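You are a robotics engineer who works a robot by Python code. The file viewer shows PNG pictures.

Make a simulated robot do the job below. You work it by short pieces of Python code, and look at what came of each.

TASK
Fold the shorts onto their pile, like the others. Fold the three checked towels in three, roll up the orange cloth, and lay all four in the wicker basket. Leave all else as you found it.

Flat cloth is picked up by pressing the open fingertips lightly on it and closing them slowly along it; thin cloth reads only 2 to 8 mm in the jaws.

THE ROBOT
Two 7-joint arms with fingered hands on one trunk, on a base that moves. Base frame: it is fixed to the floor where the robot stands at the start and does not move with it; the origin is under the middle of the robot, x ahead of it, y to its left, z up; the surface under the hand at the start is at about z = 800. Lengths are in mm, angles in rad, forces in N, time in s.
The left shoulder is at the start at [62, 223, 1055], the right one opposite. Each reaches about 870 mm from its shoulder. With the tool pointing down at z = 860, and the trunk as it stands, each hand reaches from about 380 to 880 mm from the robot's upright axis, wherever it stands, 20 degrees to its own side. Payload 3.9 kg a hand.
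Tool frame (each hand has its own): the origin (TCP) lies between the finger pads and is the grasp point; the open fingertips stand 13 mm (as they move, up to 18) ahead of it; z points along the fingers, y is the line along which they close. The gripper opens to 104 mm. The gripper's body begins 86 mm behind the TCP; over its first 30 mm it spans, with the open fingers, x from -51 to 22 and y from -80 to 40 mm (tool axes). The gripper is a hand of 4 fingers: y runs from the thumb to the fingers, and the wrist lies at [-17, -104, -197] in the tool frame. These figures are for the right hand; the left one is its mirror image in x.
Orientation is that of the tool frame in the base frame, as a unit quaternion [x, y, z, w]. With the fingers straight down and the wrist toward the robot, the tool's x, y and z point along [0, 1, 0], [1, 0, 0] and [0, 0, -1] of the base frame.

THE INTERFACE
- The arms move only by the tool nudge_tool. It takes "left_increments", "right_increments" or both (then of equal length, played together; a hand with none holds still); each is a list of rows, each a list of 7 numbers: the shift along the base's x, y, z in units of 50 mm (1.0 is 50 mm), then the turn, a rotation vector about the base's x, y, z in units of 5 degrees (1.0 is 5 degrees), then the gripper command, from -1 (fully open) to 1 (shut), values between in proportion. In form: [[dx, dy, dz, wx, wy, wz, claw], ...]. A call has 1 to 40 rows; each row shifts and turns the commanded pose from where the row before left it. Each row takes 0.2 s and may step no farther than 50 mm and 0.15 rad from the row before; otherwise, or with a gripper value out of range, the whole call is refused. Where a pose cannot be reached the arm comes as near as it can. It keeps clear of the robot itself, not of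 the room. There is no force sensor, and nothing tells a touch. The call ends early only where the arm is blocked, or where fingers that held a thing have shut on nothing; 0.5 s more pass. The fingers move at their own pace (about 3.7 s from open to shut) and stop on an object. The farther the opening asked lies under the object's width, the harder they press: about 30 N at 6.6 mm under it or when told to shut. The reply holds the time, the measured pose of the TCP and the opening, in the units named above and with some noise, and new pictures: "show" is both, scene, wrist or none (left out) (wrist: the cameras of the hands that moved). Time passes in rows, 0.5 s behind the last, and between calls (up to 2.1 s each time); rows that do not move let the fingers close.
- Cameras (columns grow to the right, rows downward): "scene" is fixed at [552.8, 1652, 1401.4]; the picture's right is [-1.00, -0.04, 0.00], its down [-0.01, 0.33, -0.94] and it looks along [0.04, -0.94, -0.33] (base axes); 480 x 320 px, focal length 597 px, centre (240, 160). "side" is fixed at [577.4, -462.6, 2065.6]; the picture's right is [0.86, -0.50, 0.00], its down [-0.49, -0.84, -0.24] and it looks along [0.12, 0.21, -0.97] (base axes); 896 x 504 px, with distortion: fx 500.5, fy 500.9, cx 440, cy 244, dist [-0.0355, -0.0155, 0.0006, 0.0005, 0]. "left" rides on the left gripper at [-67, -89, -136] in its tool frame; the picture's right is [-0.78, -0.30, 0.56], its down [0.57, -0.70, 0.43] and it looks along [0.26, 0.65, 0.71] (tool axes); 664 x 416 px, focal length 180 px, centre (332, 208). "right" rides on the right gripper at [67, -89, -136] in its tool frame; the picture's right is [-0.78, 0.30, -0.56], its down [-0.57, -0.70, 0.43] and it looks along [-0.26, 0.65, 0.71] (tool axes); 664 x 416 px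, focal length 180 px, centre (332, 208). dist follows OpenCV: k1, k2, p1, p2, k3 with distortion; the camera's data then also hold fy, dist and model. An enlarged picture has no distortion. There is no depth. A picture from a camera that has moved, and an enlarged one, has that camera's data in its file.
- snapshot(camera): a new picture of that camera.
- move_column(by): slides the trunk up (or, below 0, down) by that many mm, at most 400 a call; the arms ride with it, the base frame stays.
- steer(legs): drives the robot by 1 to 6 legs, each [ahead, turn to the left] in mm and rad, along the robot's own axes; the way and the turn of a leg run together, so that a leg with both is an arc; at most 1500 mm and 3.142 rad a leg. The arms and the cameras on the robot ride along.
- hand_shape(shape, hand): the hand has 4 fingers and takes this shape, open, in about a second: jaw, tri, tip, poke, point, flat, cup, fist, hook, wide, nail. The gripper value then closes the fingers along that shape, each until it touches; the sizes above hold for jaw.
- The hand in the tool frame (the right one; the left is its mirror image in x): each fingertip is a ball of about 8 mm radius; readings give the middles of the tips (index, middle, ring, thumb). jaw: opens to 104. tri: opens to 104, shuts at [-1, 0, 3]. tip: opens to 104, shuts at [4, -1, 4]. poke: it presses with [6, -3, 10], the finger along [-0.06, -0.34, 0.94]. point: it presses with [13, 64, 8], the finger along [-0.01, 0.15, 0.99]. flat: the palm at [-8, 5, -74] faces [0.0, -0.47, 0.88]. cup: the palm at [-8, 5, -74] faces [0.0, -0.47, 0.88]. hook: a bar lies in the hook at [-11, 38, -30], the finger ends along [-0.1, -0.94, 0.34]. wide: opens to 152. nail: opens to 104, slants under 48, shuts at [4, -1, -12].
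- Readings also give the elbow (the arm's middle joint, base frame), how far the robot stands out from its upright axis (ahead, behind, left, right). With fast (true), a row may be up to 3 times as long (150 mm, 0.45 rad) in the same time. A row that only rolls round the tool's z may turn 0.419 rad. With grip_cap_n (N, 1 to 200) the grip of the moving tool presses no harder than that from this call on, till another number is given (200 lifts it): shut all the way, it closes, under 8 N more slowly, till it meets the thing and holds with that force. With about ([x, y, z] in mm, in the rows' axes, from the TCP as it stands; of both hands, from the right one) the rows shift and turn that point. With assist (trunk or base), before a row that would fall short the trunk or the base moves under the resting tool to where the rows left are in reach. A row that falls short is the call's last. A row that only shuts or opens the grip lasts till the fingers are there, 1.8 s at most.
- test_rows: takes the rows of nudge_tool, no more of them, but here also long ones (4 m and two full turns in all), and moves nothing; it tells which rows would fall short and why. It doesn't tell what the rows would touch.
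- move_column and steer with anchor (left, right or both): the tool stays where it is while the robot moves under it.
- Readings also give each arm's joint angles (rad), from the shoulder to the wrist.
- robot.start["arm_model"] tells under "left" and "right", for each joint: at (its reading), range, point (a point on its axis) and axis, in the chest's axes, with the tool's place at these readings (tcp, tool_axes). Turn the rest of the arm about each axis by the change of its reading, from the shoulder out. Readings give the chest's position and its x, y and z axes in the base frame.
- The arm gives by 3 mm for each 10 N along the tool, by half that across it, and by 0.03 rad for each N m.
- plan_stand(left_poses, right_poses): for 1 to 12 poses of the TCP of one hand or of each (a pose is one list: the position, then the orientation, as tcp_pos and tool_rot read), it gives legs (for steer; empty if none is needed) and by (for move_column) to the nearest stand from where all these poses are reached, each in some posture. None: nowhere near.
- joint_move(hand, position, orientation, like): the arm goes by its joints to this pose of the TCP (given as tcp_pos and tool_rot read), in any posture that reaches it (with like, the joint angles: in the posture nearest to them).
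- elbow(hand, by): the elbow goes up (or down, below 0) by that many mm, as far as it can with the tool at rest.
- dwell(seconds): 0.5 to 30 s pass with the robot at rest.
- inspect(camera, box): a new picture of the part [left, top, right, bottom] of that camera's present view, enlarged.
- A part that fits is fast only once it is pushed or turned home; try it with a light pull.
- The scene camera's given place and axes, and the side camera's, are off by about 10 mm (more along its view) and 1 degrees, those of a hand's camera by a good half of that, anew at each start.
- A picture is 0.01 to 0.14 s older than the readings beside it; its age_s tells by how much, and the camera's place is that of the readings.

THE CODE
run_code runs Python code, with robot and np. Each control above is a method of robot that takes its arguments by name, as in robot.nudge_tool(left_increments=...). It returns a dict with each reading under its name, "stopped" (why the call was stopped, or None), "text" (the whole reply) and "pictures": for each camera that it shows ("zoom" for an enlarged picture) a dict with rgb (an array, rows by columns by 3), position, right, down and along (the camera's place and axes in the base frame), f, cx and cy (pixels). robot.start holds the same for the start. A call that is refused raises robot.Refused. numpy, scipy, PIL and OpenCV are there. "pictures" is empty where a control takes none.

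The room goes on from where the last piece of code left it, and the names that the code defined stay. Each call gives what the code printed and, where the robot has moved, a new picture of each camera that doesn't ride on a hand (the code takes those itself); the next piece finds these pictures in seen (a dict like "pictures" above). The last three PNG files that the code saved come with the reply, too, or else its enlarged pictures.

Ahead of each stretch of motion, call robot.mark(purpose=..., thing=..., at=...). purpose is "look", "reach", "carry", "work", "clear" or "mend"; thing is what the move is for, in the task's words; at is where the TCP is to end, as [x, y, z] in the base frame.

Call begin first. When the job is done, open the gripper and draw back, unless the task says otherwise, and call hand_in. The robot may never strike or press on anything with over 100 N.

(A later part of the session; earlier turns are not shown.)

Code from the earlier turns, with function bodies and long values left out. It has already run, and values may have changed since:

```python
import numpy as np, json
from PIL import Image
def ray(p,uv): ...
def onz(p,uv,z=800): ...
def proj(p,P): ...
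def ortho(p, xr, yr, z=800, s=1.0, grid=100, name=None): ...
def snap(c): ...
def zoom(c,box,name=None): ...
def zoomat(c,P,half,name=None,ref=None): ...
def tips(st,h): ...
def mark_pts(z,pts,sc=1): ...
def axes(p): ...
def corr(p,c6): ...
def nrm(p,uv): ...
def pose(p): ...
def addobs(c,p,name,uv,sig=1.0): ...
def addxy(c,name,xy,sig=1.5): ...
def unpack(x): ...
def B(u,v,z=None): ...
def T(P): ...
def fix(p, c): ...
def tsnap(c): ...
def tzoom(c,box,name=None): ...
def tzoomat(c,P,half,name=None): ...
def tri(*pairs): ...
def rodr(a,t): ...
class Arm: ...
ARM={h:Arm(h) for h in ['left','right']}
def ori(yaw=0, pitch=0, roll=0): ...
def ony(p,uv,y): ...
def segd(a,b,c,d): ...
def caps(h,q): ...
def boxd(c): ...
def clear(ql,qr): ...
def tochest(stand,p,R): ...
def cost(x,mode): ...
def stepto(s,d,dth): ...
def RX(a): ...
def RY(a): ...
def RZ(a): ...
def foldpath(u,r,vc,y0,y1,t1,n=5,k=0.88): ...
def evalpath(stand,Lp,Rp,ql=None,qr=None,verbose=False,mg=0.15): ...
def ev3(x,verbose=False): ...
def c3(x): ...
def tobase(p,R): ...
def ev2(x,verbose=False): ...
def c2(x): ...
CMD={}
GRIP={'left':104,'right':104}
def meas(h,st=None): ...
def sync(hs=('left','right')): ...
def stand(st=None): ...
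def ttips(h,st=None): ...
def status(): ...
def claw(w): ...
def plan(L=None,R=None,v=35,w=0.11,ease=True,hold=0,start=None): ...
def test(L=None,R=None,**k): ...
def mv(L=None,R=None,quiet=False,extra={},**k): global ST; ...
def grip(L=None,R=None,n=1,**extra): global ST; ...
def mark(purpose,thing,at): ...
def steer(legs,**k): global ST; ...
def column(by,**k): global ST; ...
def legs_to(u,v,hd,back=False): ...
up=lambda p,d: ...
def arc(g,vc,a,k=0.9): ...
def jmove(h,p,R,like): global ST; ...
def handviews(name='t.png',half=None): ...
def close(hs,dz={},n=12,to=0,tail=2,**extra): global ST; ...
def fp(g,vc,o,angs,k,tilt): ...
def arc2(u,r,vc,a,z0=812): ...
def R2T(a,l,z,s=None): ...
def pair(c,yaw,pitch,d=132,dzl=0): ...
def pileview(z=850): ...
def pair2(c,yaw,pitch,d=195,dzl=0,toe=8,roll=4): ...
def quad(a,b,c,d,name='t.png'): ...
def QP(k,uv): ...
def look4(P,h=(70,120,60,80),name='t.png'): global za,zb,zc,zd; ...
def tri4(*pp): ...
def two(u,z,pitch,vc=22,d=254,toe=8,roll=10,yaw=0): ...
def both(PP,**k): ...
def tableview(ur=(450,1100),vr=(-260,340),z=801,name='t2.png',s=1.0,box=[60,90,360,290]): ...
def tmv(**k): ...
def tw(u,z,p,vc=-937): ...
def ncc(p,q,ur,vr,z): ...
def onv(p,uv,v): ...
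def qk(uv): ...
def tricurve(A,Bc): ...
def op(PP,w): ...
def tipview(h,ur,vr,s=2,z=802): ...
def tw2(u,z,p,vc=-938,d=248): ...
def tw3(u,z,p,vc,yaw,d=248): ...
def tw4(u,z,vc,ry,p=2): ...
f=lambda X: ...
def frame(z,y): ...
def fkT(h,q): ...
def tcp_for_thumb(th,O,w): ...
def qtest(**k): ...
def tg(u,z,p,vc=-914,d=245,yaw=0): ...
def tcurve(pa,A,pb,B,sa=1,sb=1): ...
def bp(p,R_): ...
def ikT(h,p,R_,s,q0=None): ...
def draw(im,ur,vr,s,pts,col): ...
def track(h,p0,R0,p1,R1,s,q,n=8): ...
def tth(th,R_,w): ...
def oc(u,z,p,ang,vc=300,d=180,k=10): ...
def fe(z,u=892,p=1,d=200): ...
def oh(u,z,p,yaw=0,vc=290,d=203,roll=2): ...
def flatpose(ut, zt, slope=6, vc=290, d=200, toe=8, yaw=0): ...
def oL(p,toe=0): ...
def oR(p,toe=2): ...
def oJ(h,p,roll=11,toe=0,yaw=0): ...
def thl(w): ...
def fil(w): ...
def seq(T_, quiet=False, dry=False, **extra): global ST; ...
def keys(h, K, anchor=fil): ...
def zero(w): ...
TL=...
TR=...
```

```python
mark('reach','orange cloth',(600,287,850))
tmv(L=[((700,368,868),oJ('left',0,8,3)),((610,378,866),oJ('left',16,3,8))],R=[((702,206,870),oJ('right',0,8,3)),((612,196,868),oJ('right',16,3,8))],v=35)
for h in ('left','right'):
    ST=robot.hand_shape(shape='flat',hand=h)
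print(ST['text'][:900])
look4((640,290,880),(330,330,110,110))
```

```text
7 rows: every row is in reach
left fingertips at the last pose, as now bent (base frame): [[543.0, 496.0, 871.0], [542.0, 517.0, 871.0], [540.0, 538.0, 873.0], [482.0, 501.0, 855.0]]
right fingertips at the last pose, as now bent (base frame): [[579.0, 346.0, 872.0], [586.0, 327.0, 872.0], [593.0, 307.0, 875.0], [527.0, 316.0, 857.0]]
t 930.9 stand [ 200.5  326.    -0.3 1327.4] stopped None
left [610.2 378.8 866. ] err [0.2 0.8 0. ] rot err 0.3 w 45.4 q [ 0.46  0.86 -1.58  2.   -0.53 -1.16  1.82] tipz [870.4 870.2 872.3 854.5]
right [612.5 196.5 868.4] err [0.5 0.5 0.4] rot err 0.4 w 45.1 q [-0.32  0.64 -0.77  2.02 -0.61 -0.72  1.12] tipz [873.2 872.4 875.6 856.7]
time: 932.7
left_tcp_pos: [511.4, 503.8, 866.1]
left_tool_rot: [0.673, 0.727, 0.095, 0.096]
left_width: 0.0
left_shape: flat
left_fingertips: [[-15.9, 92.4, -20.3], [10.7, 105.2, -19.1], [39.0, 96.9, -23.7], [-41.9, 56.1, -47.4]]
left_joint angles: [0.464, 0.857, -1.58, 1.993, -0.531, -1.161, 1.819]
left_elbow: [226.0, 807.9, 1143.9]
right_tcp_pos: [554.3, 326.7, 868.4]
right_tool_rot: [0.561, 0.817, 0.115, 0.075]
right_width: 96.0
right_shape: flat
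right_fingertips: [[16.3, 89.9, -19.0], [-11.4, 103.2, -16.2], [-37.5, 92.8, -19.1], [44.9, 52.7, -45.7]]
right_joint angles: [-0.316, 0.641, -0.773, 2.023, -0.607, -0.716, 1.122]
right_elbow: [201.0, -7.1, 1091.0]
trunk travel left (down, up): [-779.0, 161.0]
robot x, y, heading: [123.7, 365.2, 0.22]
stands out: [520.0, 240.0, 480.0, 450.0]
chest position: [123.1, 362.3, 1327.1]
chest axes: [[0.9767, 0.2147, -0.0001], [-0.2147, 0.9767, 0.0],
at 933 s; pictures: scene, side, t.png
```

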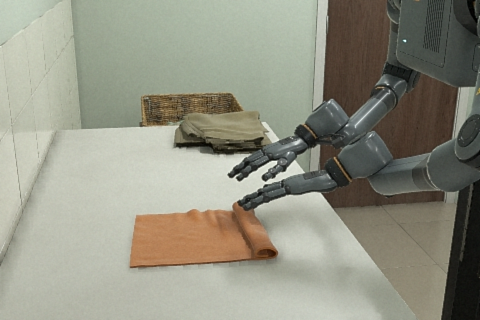

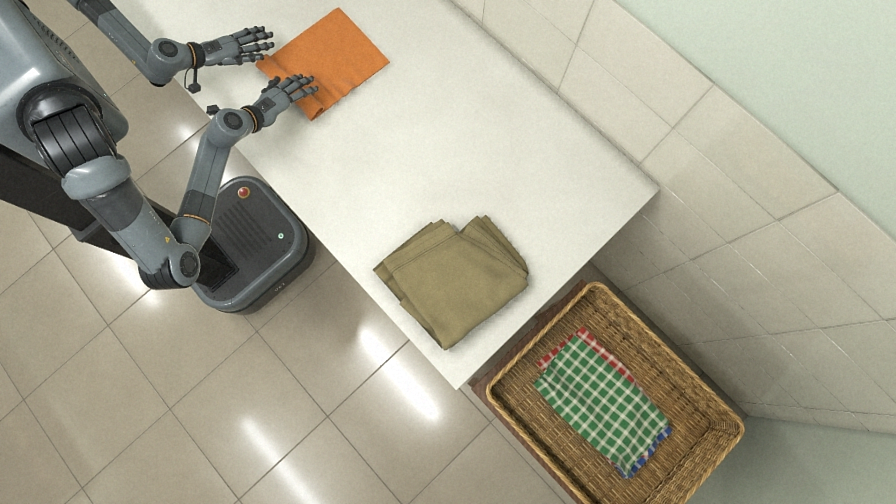

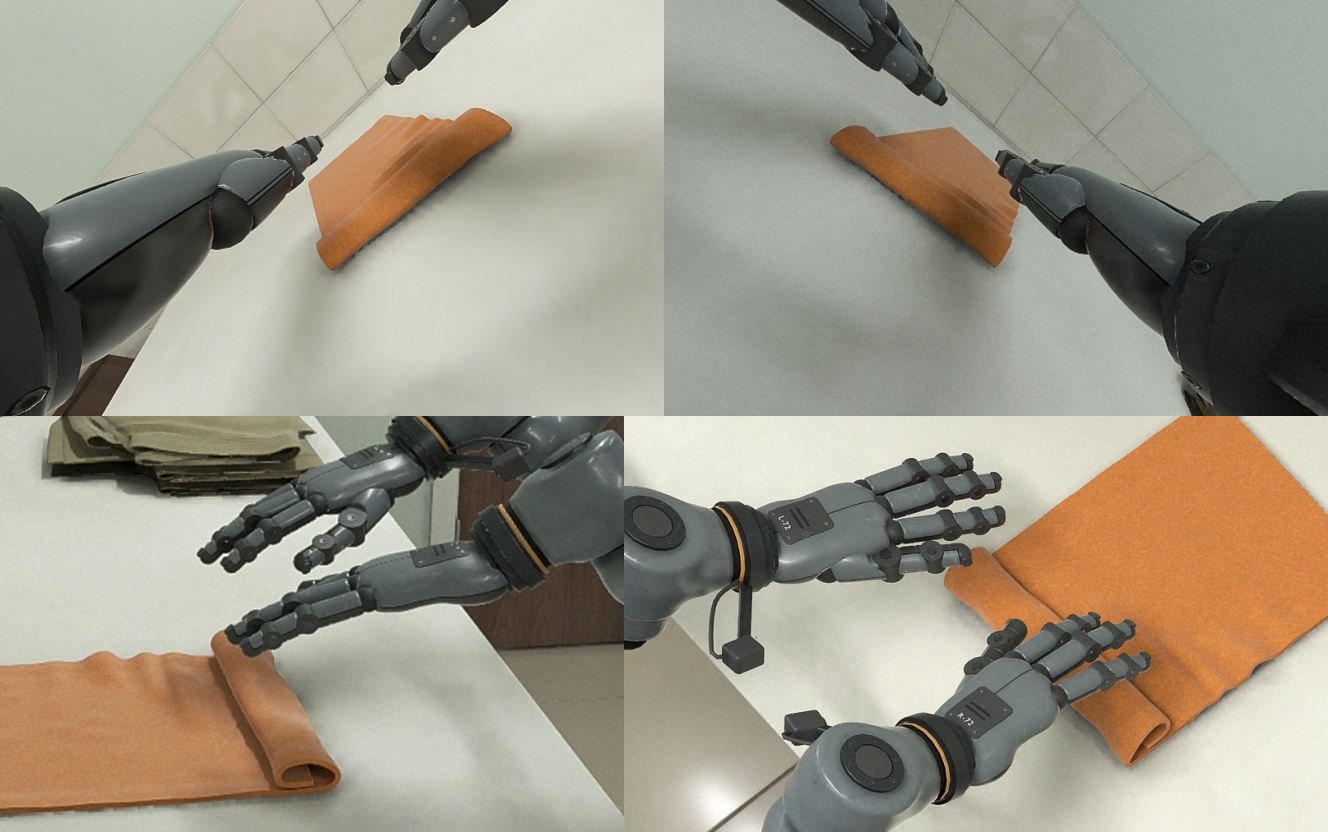

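```python
GRIP['left']=GRIP['right']=104; print(claw(104))
def oF(h,p=26.5,toe=12,roll=3,yaw=0):
    sg=1 if h=='left' else -1
    return RZ(yaw-sg*toe)*RX(-sg*roll)*RY(-p)*ori(0,0,0)
def fl(h,u,v,z,**k):
    sg=1 if h=='left' else -1; O=oF(h,**k)
    return (np.array([u,v,z],float)-O.apply([sg*11,105,-19]),O,104)
mark('reach','orange cloth',tuple(fl('left',688,352,832)[0]))
Lp=[fl('left',690,354,865,p=22),fl('left',688,352,832)]; Rp=[fl('right',692,220,868,p=22),fl('right',690,222,835)]
print(Lp[1][0],Rp[1][0])
print(qtest(L=Lp+[fl('left',888,352,832)],R=Rp+[fl('right',890,222,835)],v=25))
tmv(L=Lp,R=Rp,v=18)
print(ttips('left')); print(ttips('right'))
quad(tzoomat('left',(665,300,815),150),tzoomat('right',(665,280,815),150),tzoomat('scene',(640,400,825),50),tzoomat('side',(660,230,818),60))
```

```text
-1.0
[601.399 355.761 768.809] [603.399 218.239 771.809]
(True, 'every row is in reach\nleft fingertips at the last pose, as now bent (base frame): [[778.0, 512.0, 829.0], [790.0, 539.0, 832.0], [779.0, 567.0, 832.0], [734.0, 486.0, 838.0]]\nright fingertips at the last pose, as now bent (base frame): [[796.0, 432.0, 830.0], [819.0, 413.0, 831.0], [821.0, 384.0, 828.0], [744.0, 439.0, 838.0]]')
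8 rows: every row is in reach
left fingertips at the last pose, as now bent (base frame): [[583.0, 468.0, 829.0], [595.0, 495.0, 832.0], [584.0, 523.0, 831.0], [539.0, 442.0, 838.0]]
right fingertips at the last pose, as now bent (base frame): [[601.0, 388.0, 829.0], [624.0, 369.0, 831.0], [626.0, 340.0, 828.0], [549.0, 395.0, 838.0]]
t 934.8 stand [ 199.6  326.6   -0.3 1326.4] stopped None
left [600.9 356.3 769.4] err [-0.5  0.6  0.6] rot err 0.3 w 0.0 q [ 0.39  0.64 -1.67  1.5  -0.97 -1.04  2.22] tipz [829.2 832.5 831.6 838.7]
right [603.8 218.3 771.8] err [ 0.4  0.1 -0. ] rot err 0.4 w 0.0 q [-0.35  0.46 -0.63  1.52 -1.78 -0.3   2.19] tipz [836.7 836.9 834.3 840.6]
[[670.113 327.702 829.205]
 [687.74  352.073 832.533]
 [684.339 381.712 831.577]
 [621.549 312.595 838.744]]
[[673.822 245.883 836.695]
 [690.242 221.547 836.893]
 [687.586 192.306 834.326]
 [624.251 261.546 840.606]]
at 935 s; pictures: scene, side, t.png
```

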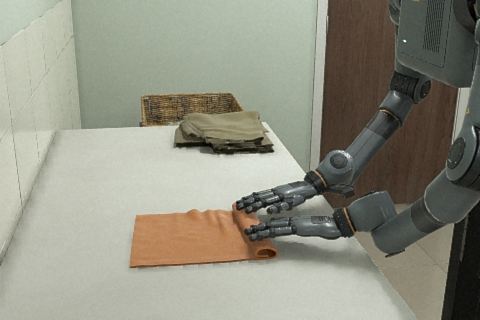

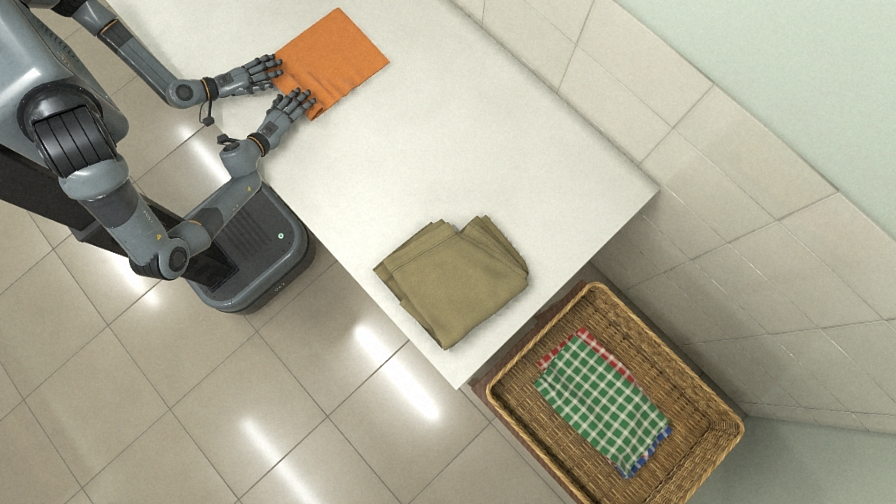

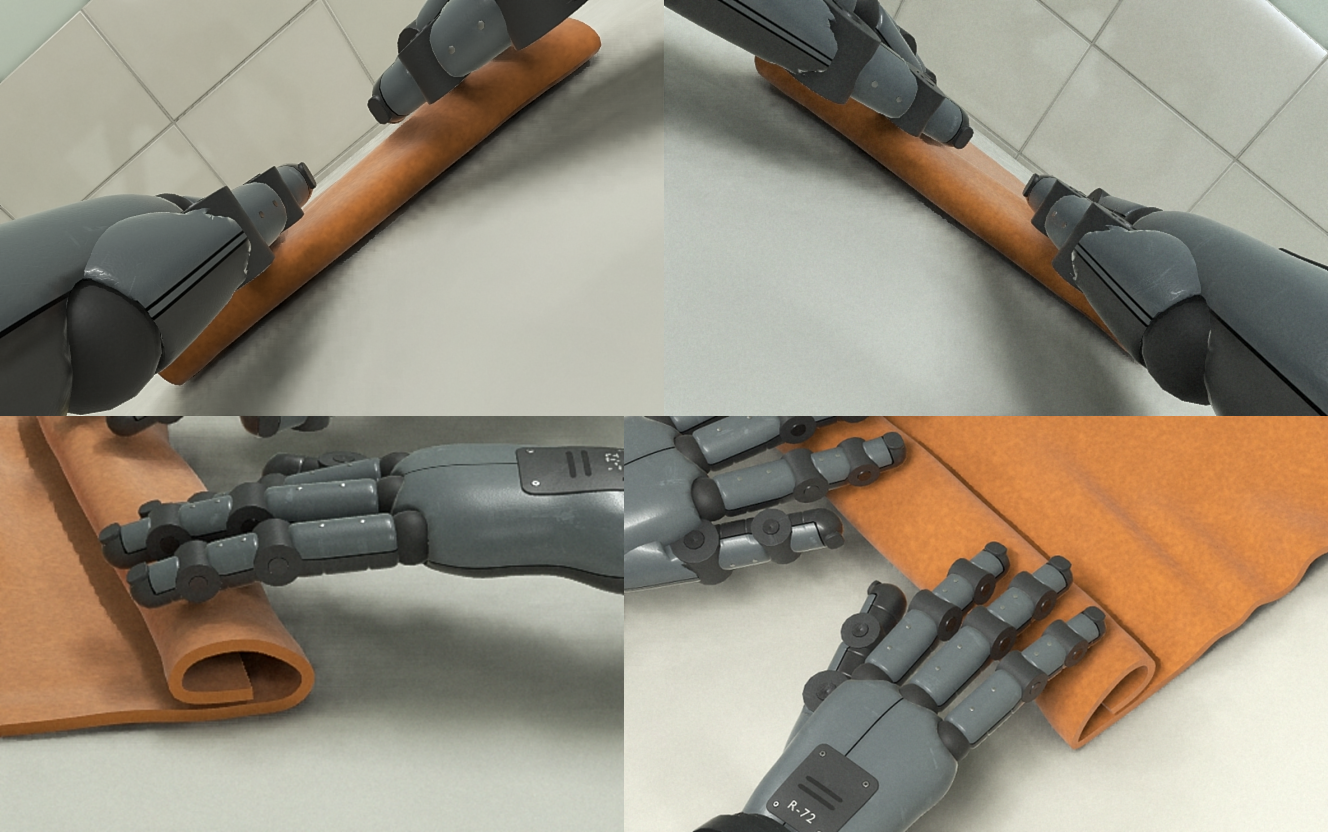

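```python
mark('work','orange cloth',tuple(fl('left',768,352,829)[0]))
tmv(L=[fl('left',696,352,828.5),fl('left',768,352,828)],R=[fl('right',698,222,830.5),fl('right',770,222,830)],v=12)
def rollview(u,hs=40):
    quad(tzoomat('left',(u,300,815),170),tzoomat('right',(u,280,815),170),tzoomat('scene',(u,400,820),hs),tzoomat('side',(u,190,818),45))
rollview(705)
```

```text
9 rows: every row is in reach
left fingertips at the last pose, as now bent (base frame): [[660.0, 485.0, 824.0], [673.0, 513.0, 828.0], [662.0, 541.0, 827.0], [616.0, 459.0, 834.0]]
right fingertips at the last pose, as now bent (base frame): [[681.0, 406.0, 831.0], [703.0, 386.0, 831.0], [706.0, 357.0, 829.0], [630.0, 410.0, 836.0]]
t 937.0 stand [ 199.8  326.1   -0.3 1327. ] stopped None
left [681.6 356.4 765.2] err [0.2 0.6 0.4] rot err 0.4 w 0.0 q [ 0.5   0.58 -1.61  1.33 -0.9  -0.89  2.26] tipz [824.9 828.2 827.3 834.5]
right [684.4 218.6 766.5] err [ 1.   0.3 -0.3] rot err 0.4 w 0.0 q [-0.16  0.37 -0.58  1.33 -1.71 -0.22  2.14] tipz [831.3 831.5 828.9 835.2]
at 937 s; pictures: scene, side, t.png
```

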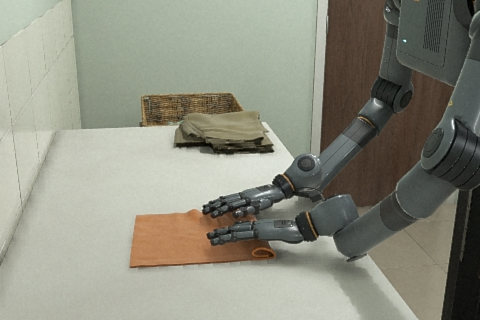

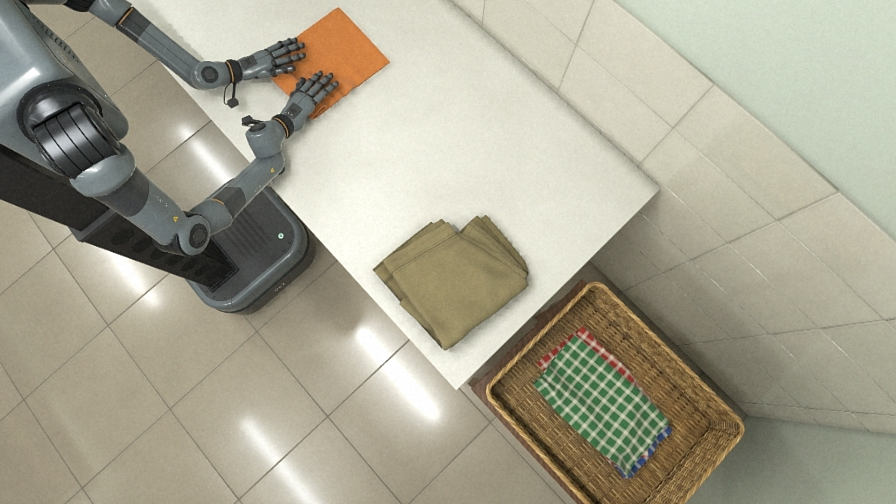

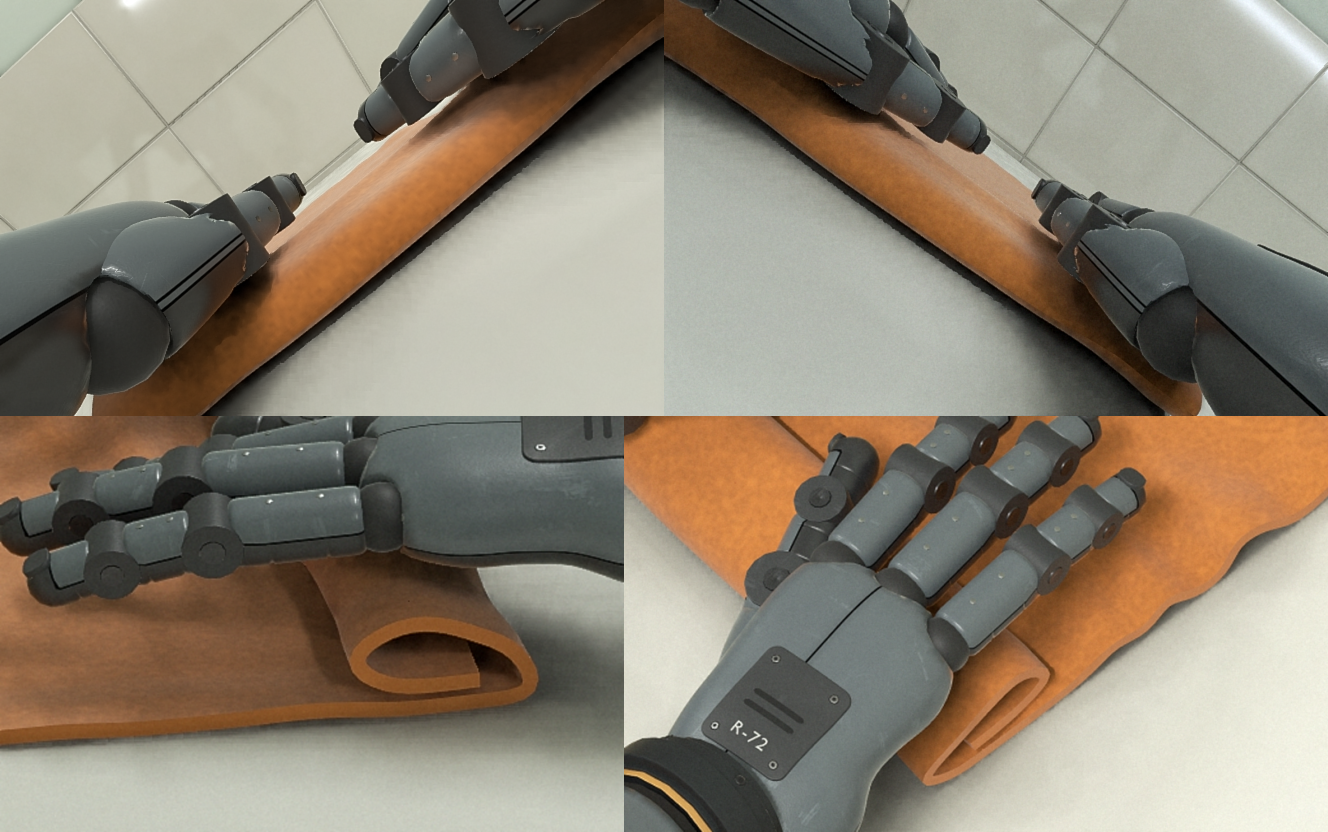

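```python
s_=stand()
for h in ('left','right'):
    t,Rc,P,A=ARM[h].fk(np.array(ST[h+'_joint angles'])); G=RZ(s_[2]); print(h,np.round(np.array([s_[0],s_[1],s_[3]])+G.apply(P[3:])), np.round(G.apply(A[5]),2))
quad(tzoomat('left',(600,250,840),300),tzoomat('right',(600,400,840),300),tzoom('scene',[290,180,410,280]),tzoomat('scene',(690,400,820),30))
```

```text
left [[ 416.  672. 1104.]
 [ 451.  617. 1012.]
 [ 510.  416.  895.]
 [ 558.  405.  870.]] [-0.21  0.66 -0.72]
right [[ 245.   12. 1052.]
 [ 318.   39.  970.]
 [ 511.  159.  895.]
 [ 559.  170.  870.]] [0.27 0.57 0.78]
at 937 s; pictures: t.png
```

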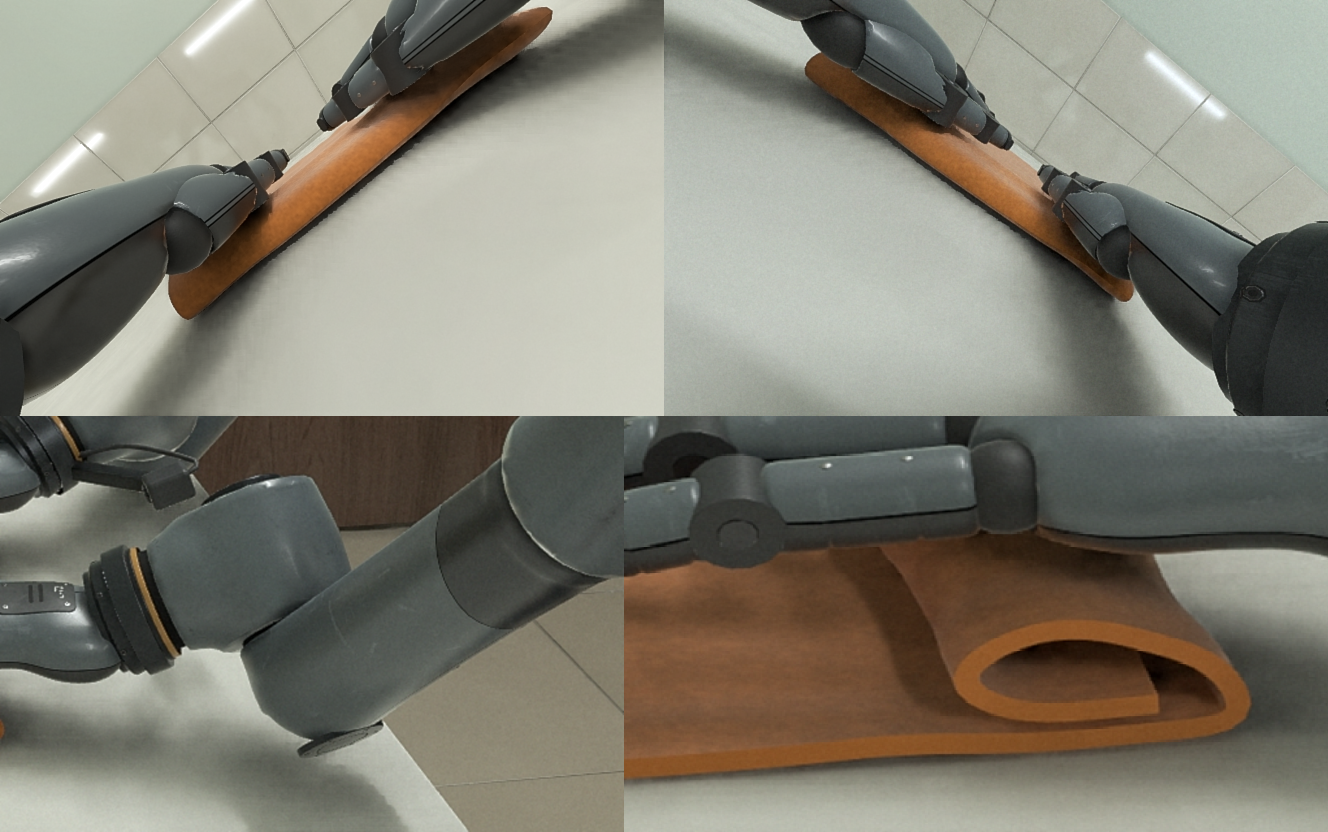

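```python
z_=tzoom('scene',[315,230,390,280],'s.png')
t,Rc,P,A=ARM['left'].fk(np.array(ST['left_joint angles'])); G=RZ(s_[2]); W=np.array([s_[0],s_[1],s_[3]])+G.apply(P[5]); ax=G.apply(A[5])
for k in (60,80,90,100,110): print(k,np.round(W+k*ax),np.round(proj(z_,W+k*ax)[0]))
```

```text
60 [497. 456. 852.] [249.  68.]
80 [493. 469. 837.] [274. 127.]
90 [491. 476. 830.] [286. 157.]
100 [488. 482. 823.] [298. 187.]
110 [486. 489. 816.] [310. 217.]
at 937 s; pictures: s.png
```

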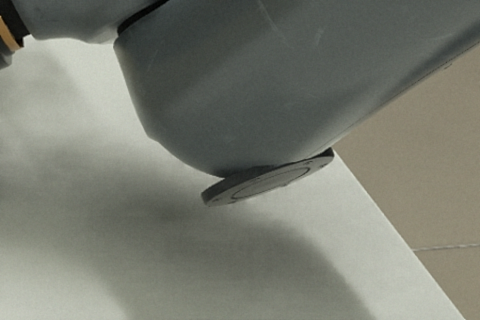

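```python
mark('reach','orange cloth',(668,287,862))
Lp=[fl('left',770,354,850,p=20,toe=9),((668,362,862),oJ('left',8),104)]
Rp=[fl('right',772,220,853,p=20,toe=9),((670,212,864),oJ('right',8),104)]
tmv(L=Lp,R=Rp,v=30)
for h in ('left','right'): ST=robot.hand_shape(shape='jaw',hand=h)
status()
pl=tzoomat('left',(670,290,808),300); pr=tzoomat('right',(670,290,808),300)
def rollmap(u0,z=812,name='o.png'):
    pl=tzoomat('left',(u0,290,808),320); pr=tzoomat('right',(u0,290,808),320)
    Image.fromarray(np.hstack([ortho(p_,(u0-70,u0+90),(140,440),z,2.2,50) for p_ in (pl,pr)])).save(name)
rollmap(670); rollview(675)
```

```text
6 rows: every row is in reach
left fingertips at the last pose, as now bent (base frame): [[661.0, 508.0, 897.0], [669.0, 537.0, 893.0], [654.0, 563.0, 891.0], [626.0, 480.0, 923.0]]
right fingertips at the last pose, as now bent (base frame): [[693.0, 385.0, 903.0], [711.0, 363.0, 896.0], [708.0, 333.0, 893.0], [647.0, 396.0, 925.0]]
t 938.6 stand [ 199.7  326.4   -0.3 1326.7] stopped None
left [667.3 363.  862.6] err [-0.7  1.   0.6] rot err 0.4 w 0.0 q [ 0.54  0.81 -1.46  1.9  -0.24 -1.02  1.86] tipz [897.7 893.2 891.3 924. ]
right [670.4 212.5 864.4] err [0.4 0.5 0.4] rot err 0.5 w 0.0 q [-0.09  0.59 -0.76  1.94 -0.23 -0.83  1.12] tipz [903.6 894.7 893.3 925.2]
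t 940.5 stand [ 199.9  326.1   -0.3 1326.7] stopped None
left [667.5 362.9 862.4] err [-0.5  0.9  0.4] rot err 0.5 w 97.2 q [ 0.54  0.81 -1.46  1.9  -0.24 -1.02  1.86] tipz [869.7 864.3 863.6 853.4]
right [670.6 212.3 863.9] err [ 0.6  0.3 -0.1] rot err 0.5 w 95.5 q [-0.09  0.59 -0.76  1.94 -0.24 -0.83  1.12] tipz [872.6 866.5 868.5 854.4]
at 943 s; pictures: scene, side, o.png, t.png
```

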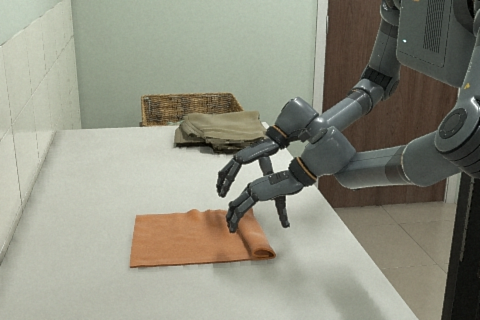

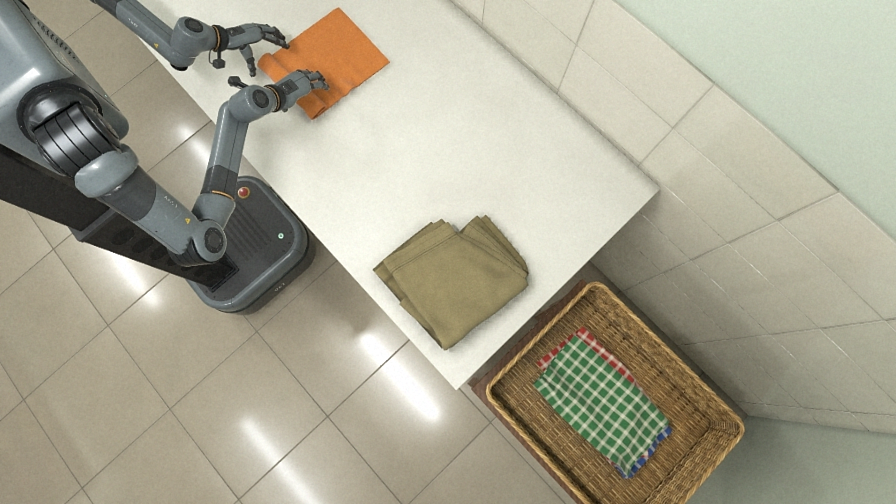

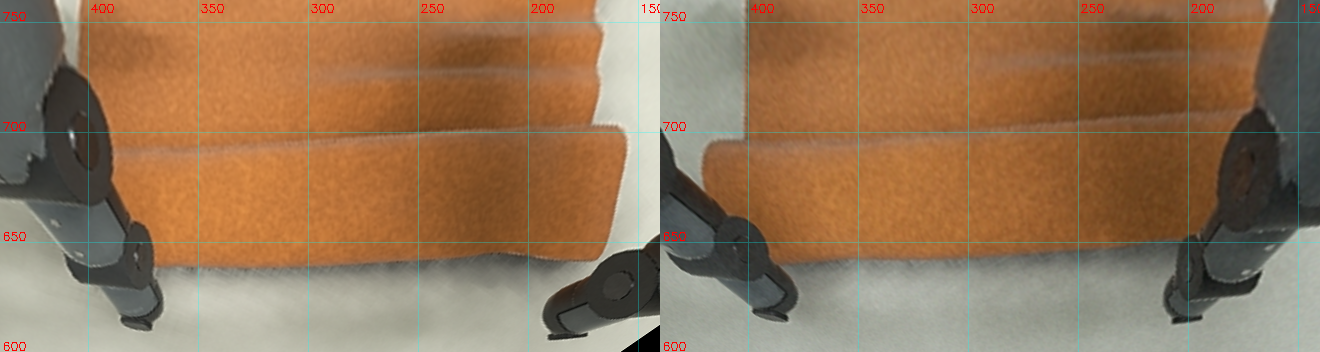

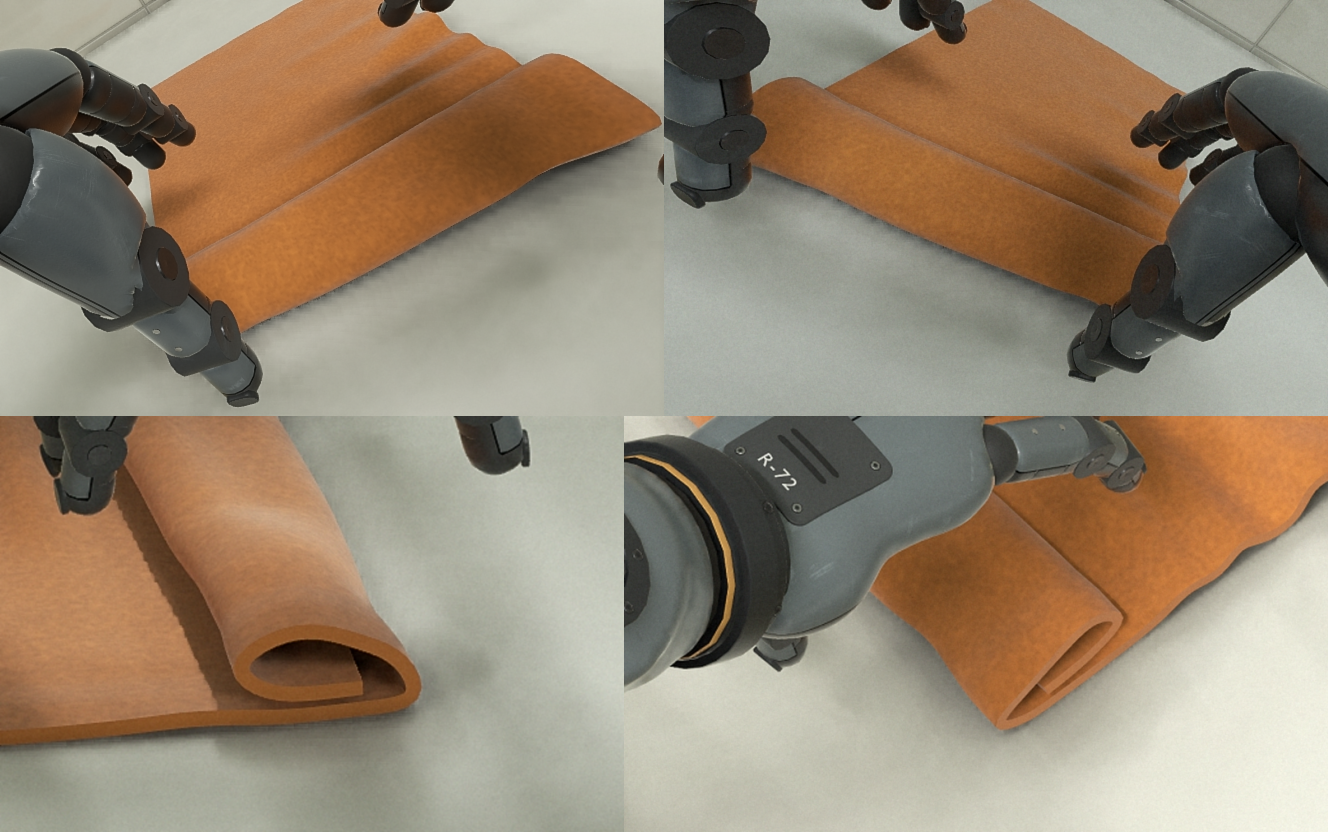

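```python
GRIP['left']=GRIP['right']=100
VL,VR=362,212; ZO={'left':0,'right':3.5}; VV={'left':VL,'right':VR}
def setjaw(geo,n=7):
    T_={}
    for h,(r_,f_) in geo.items():
        w=(f_-r_)+9
        T_[h]=keys(h,[(n,(r_-12,VV[h],808.5+ZO[h]),oJ(h,6),w)],anchor=thl)
    return T_
geo={'left':(639,690),'right':(648,706)}
mark('reach','orange cloth',(670,287,815))
T_=setjaw(geo,9)
for h in T_: print(h,[np.round(x[0]+x[1].apply(fil(x[2])))[[0,2]].tolist() for x in T_[h]])
seq(T_)
mark('work','orange cloth',(684,287,829))
T_={'left':keys('left',[(8,(640,VL,809),oJ('left',14),28)],anchor=thl),'right':keys('right',[(8,(648,VR,812),oJ('right',14),28)],anchor=thl)}
seq(T_)
print(ttips('left')); print(ttips('right'))
rollview(670,35)
```

```text
left [[724.0, 861.0], [722.0, 855.0], [719.0, 849.0], [717.0, 843.0], [714.0, 837.0], [712.0, 832.0], [709.0, 826.0], [707.0, 820.0], [704.0, 815.0]]
right [[728.0, 863.0], [727.0, 857.0], [726.0, 852.0], [725.0, 846.0], [724.0, 841.0], [723.0, 835.0], [722.0, 830.0], [721.0, 824.0], [720.0, 819.0]]
t 945.9 stand [ 199.7  326.1   -0.3 1326.6] stopped None
left [665.5 363.2 814.5] err [-0.1  0.8  0.1] rot err 0.4 w 47.6 q [ 0.52  0.74 -1.49  1.74 -0.26 -0.93  1.9 ] tipz [815.4 812.9 812.5 809.7]
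right [678.6 212.2 818.1] err [ 0.6  0.5 -0.2] rot err 0.3 w 67.5 q [-0.05  0.55 -0.78  1.77 -0.23 -0.74  1.14] tipz [820.7 815.3 815.2 810.7]
t 948.2 stand [ 199.6  326.    -0.3 1326.8] stopped None
left [661.1 363.3 816.7] err [-0.8  0.9  0.3] rot err 0.3 w 26.9 q [ 0.46  0.73 -1.5   1.71 -0.52 -0.95  2.02] tipz [819.6 816.3 815.2 809.4]
right [670.2 211.8 819.1] err [ 0.4  0.2 -0.3] rot err 0.6 w 23.5 q [-0.17  0.48 -0.73  1.74 -0.51 -0.59  1.23] tipz [821.7 818.7 817.9 811.1]
[[681.578 353.523 819.564]
 [682.748 373.632 816.299]
 [682.963 394.097 815.246]
 [640.753 362.78  809.384]]
[[691.33  221.451 821.659]
 [691.875 201.775 818.668]
 [692.705 181.815 817.89 ]
 [649.342 213.021 811.116]]
at 948 s; pictures: scene, side, t.png
```

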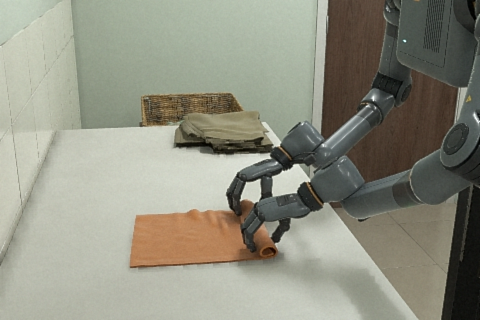

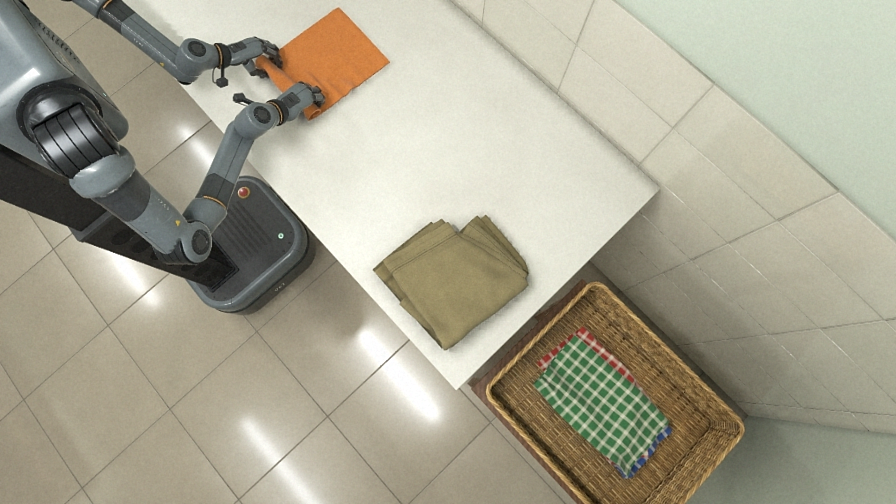

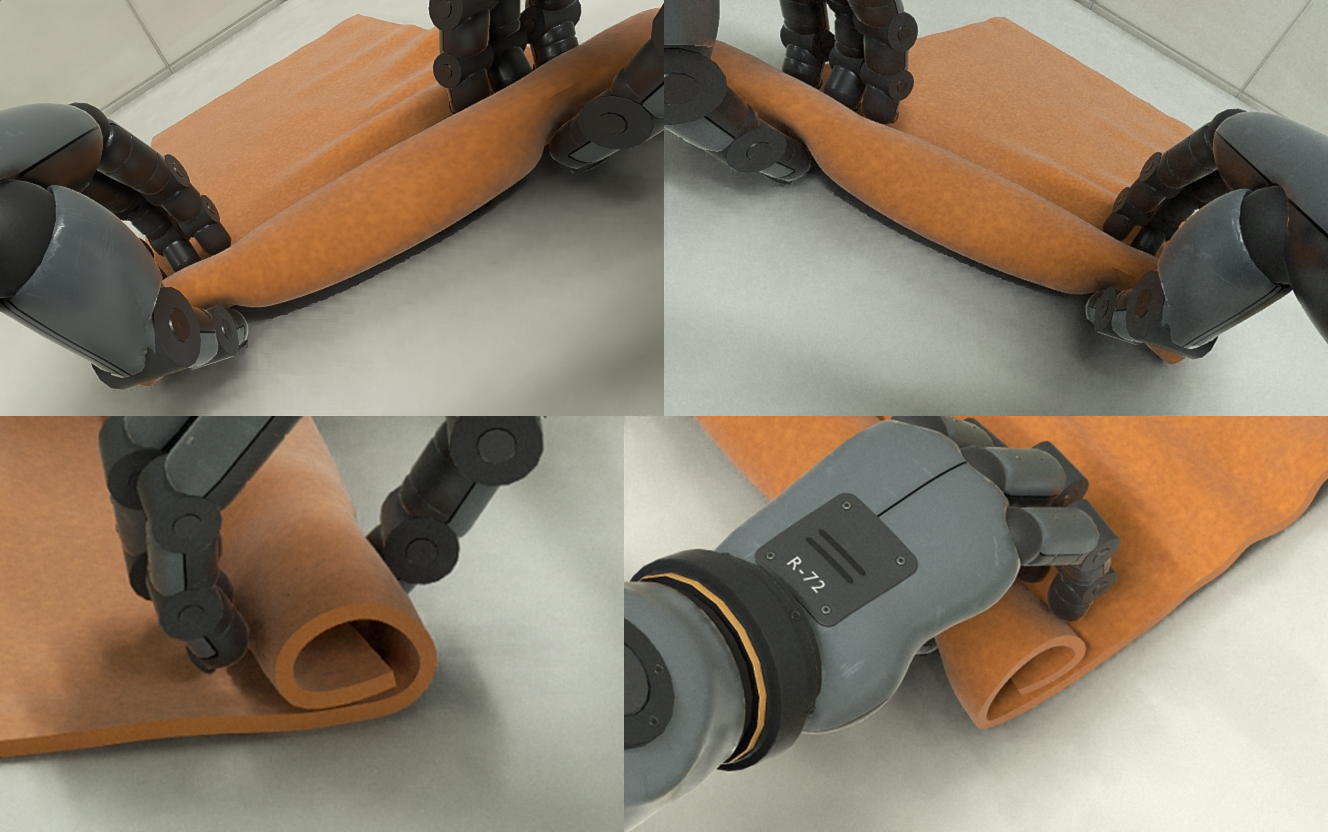

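```python
T_={'left':keys('left',[(3,(666,VL,818),oJ('left',6),20),(8,(686,VL,828),oJ('left',-42),20)],anchor=zero),
    'right':keys('right',[(3,(674,VR,821),oJ('right',6),20),(8,(694,VR,831.5),oJ('right',-42),20)],anchor=zero)}
seq(T_)
print(ttips('left')); print(ttips('right'))
rollview(685,35)
```

```text
t 951.1 stand [ 199.5  326.2   -0.3 1326.2] stopped None
left [685.6 362.7 828.1] err [-0.4  0.7  0.1] rot err 0.2 w 12.6 q [ 0.92  0.6  -1.4   1.44  1.26 -1.09  1.15] tipz [815.7 814.2 817.9 834.8]
right [694.4 213.2 831.7] err [0.4 1.2 0.2] rot err 0.2 w 14.0 q [ 0.5   0.46 -0.74  1.41  0.84 -1.45  0.79] tipz [822.  818.4 820.3 839.7]
[[695.693 354.009 815.738]
 [692.584 372.534 814.187]
 [688.748 391.624 817.947]
 [673.735 362.202 834.821]]
[[703.217 221.549 821.993]
 [701.783 203.306 818.415]
 [696.692 183.415 820.328]
 [681.258 213.851 839.731]]
at 951 s; pictures: scene, side, t.png
```

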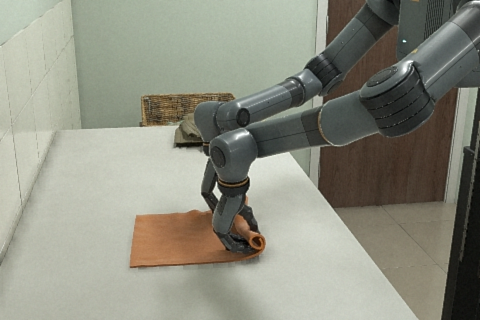

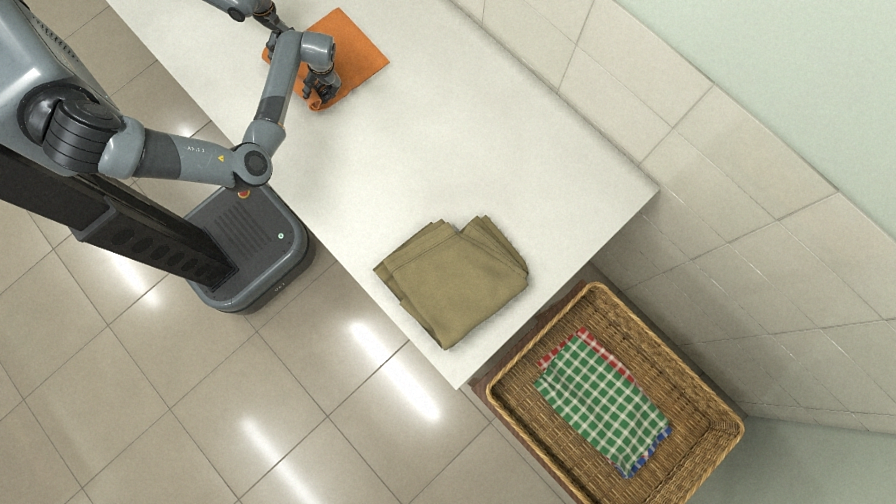

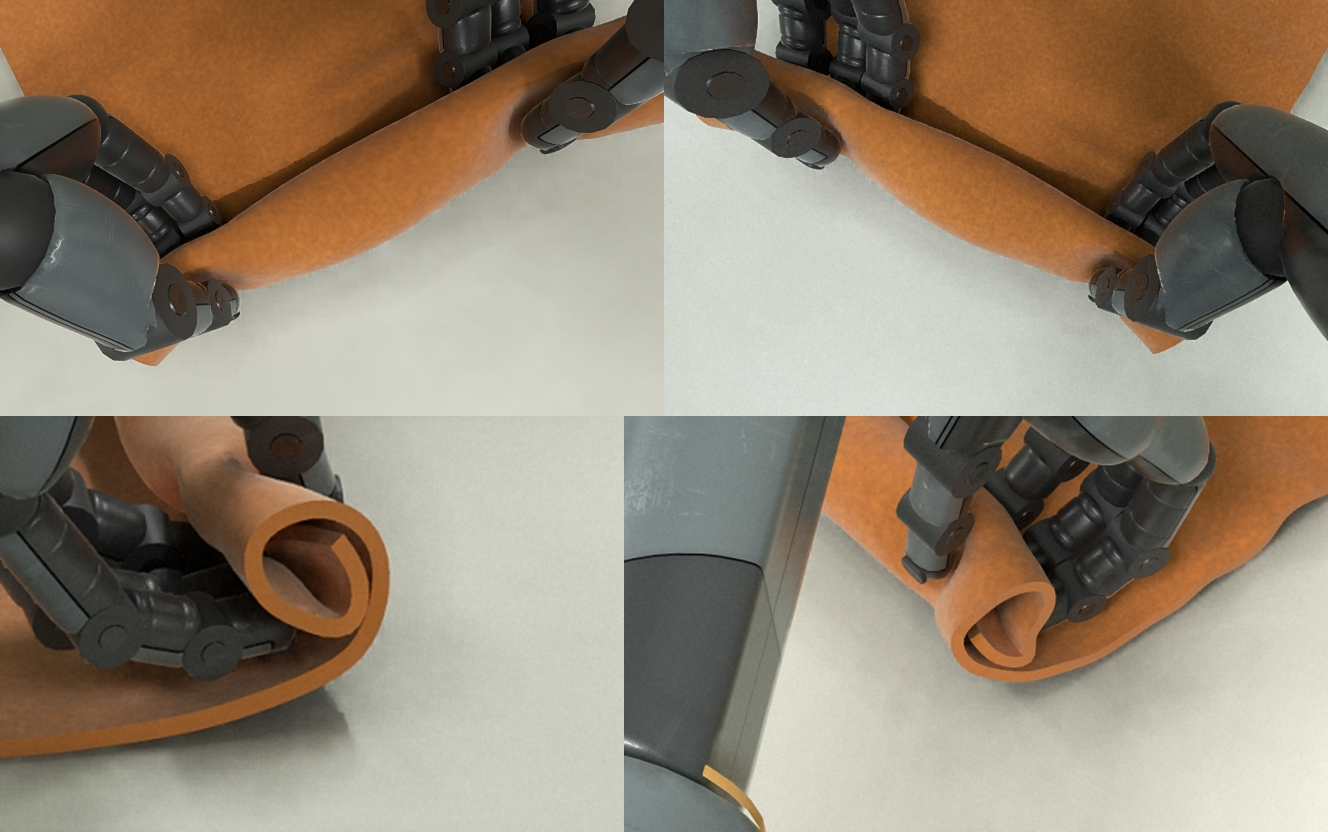

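```python
GRIP['left']=13; GRIP['right']=14
def pushover(du={'left':0,'right':0},dz=0):
    T_={}
    for h in ('left','right'):
        th=CMD[h][0]+CMD[h][1].apply(thl(GRIP[h])); z=ZO[h]+dz
        T_[h]=keys(h,[(3,(th[0]+8,VV[h],837+z),oJ(h,-32),24),(4,(th[0]+28,VV[h],832+z),oJ(h,-17),38),(5,(th[0]+55+du[h],VV[h],826+z),oJ(h,-7),44)],anchor=thl)
        print(h,[np.round(x[0]+x[1].apply(fil(x[2])))[[0,2]].tolist() for x in T_[h]])
    return T_
seq(pushover())
print(ttips('left')); print(ttips('right'))
rollview(710,35)
```

```text
left [[701.0, 814.0], [708.0, 814.0], [715.0, 813.0], [724.0, 814.0], [734.0, 813.0], [744.0, 813.0], [754.0, 814.0], [761.0, 814.0], [768.0, 815.0], [775.0, 815.0], [782.0, 816.0], [789.0, 817.0]]
right [[709.0, 818.0], [716.0, 817.0], [723.0, 817.0], [732.0, 817.0], [741.0, 817.0], [751.0, 817.0], [761.0, 817.0], [768.0, 818.0], [775.0, 818.0], [782.0, 819.0], [790.0, 819.0], [797.0, 820.0]]
t 954.0 stand [ 200.2  326.1   -0.3 1327.2] stopped None
left [759.1 362.7 824.6] err [-0.1  0.4  0.5] rot err 0.5 w 43.1 q [ 0.79  0.65 -1.46  1.52  0.39 -0.81  1.58] tipz [818.1 814.4 814.4 825.5]
right [767.1 212.6 827.8] err [0.2 1.  0.2] rot err 0.5 w 44.2 q [ 0.34  0.51 -0.8   1.53  0.32 -0.94  0.93] tipz [822.9 819.  816.8 829.6]
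[[787.464 352.966 818.147]
 [788.36  372.744 814.439]
 [787.823 393.497 814.427]
 [728.151 363.073 825.503]]
[[795.994 221.624 822.912]
 [796.739 202.301 818.954]
 [796.011 181.445 816.845]
 [736.99  213.204 829.645]]
at 954 s; pictures: scene, side, t.png
```

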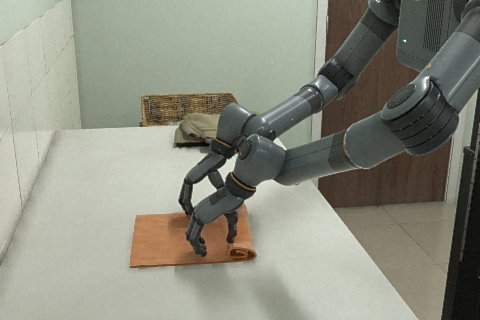

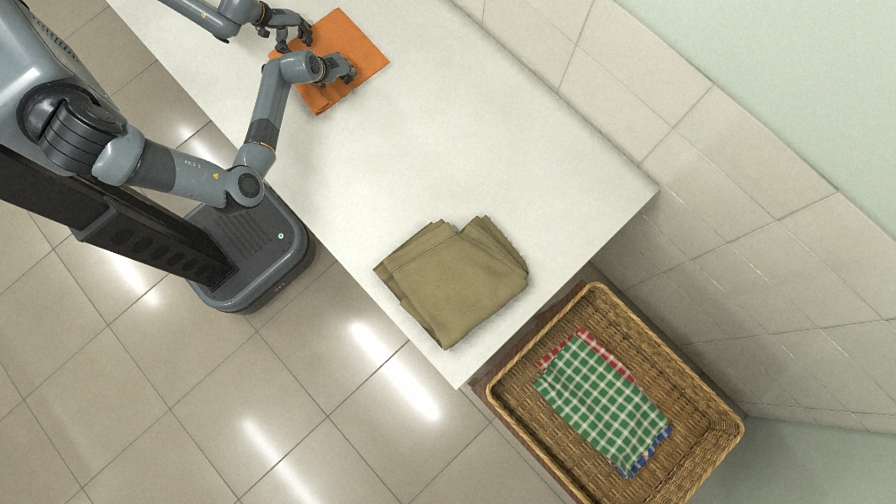

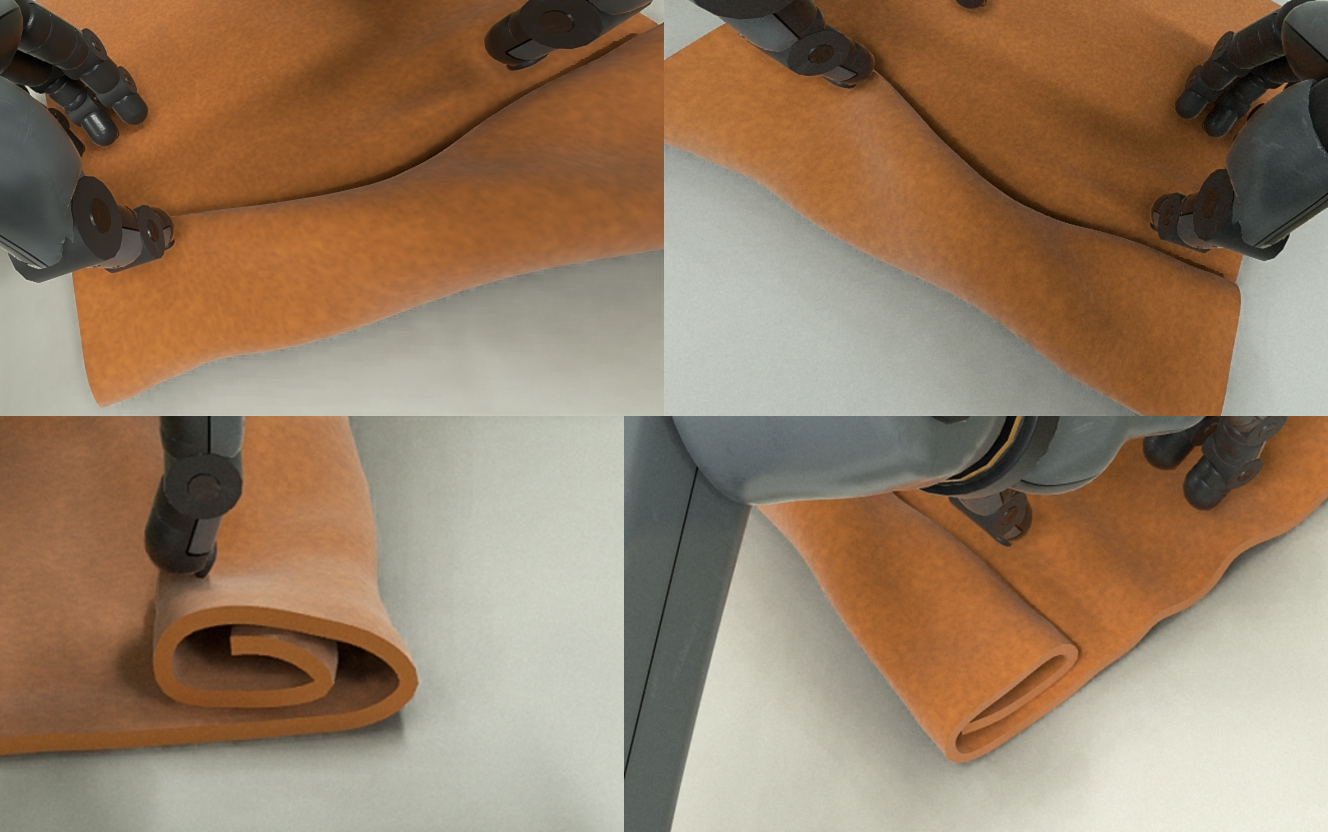

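```python
rollmap(690)
```

```text
at 954 s; pictures: o.png
```

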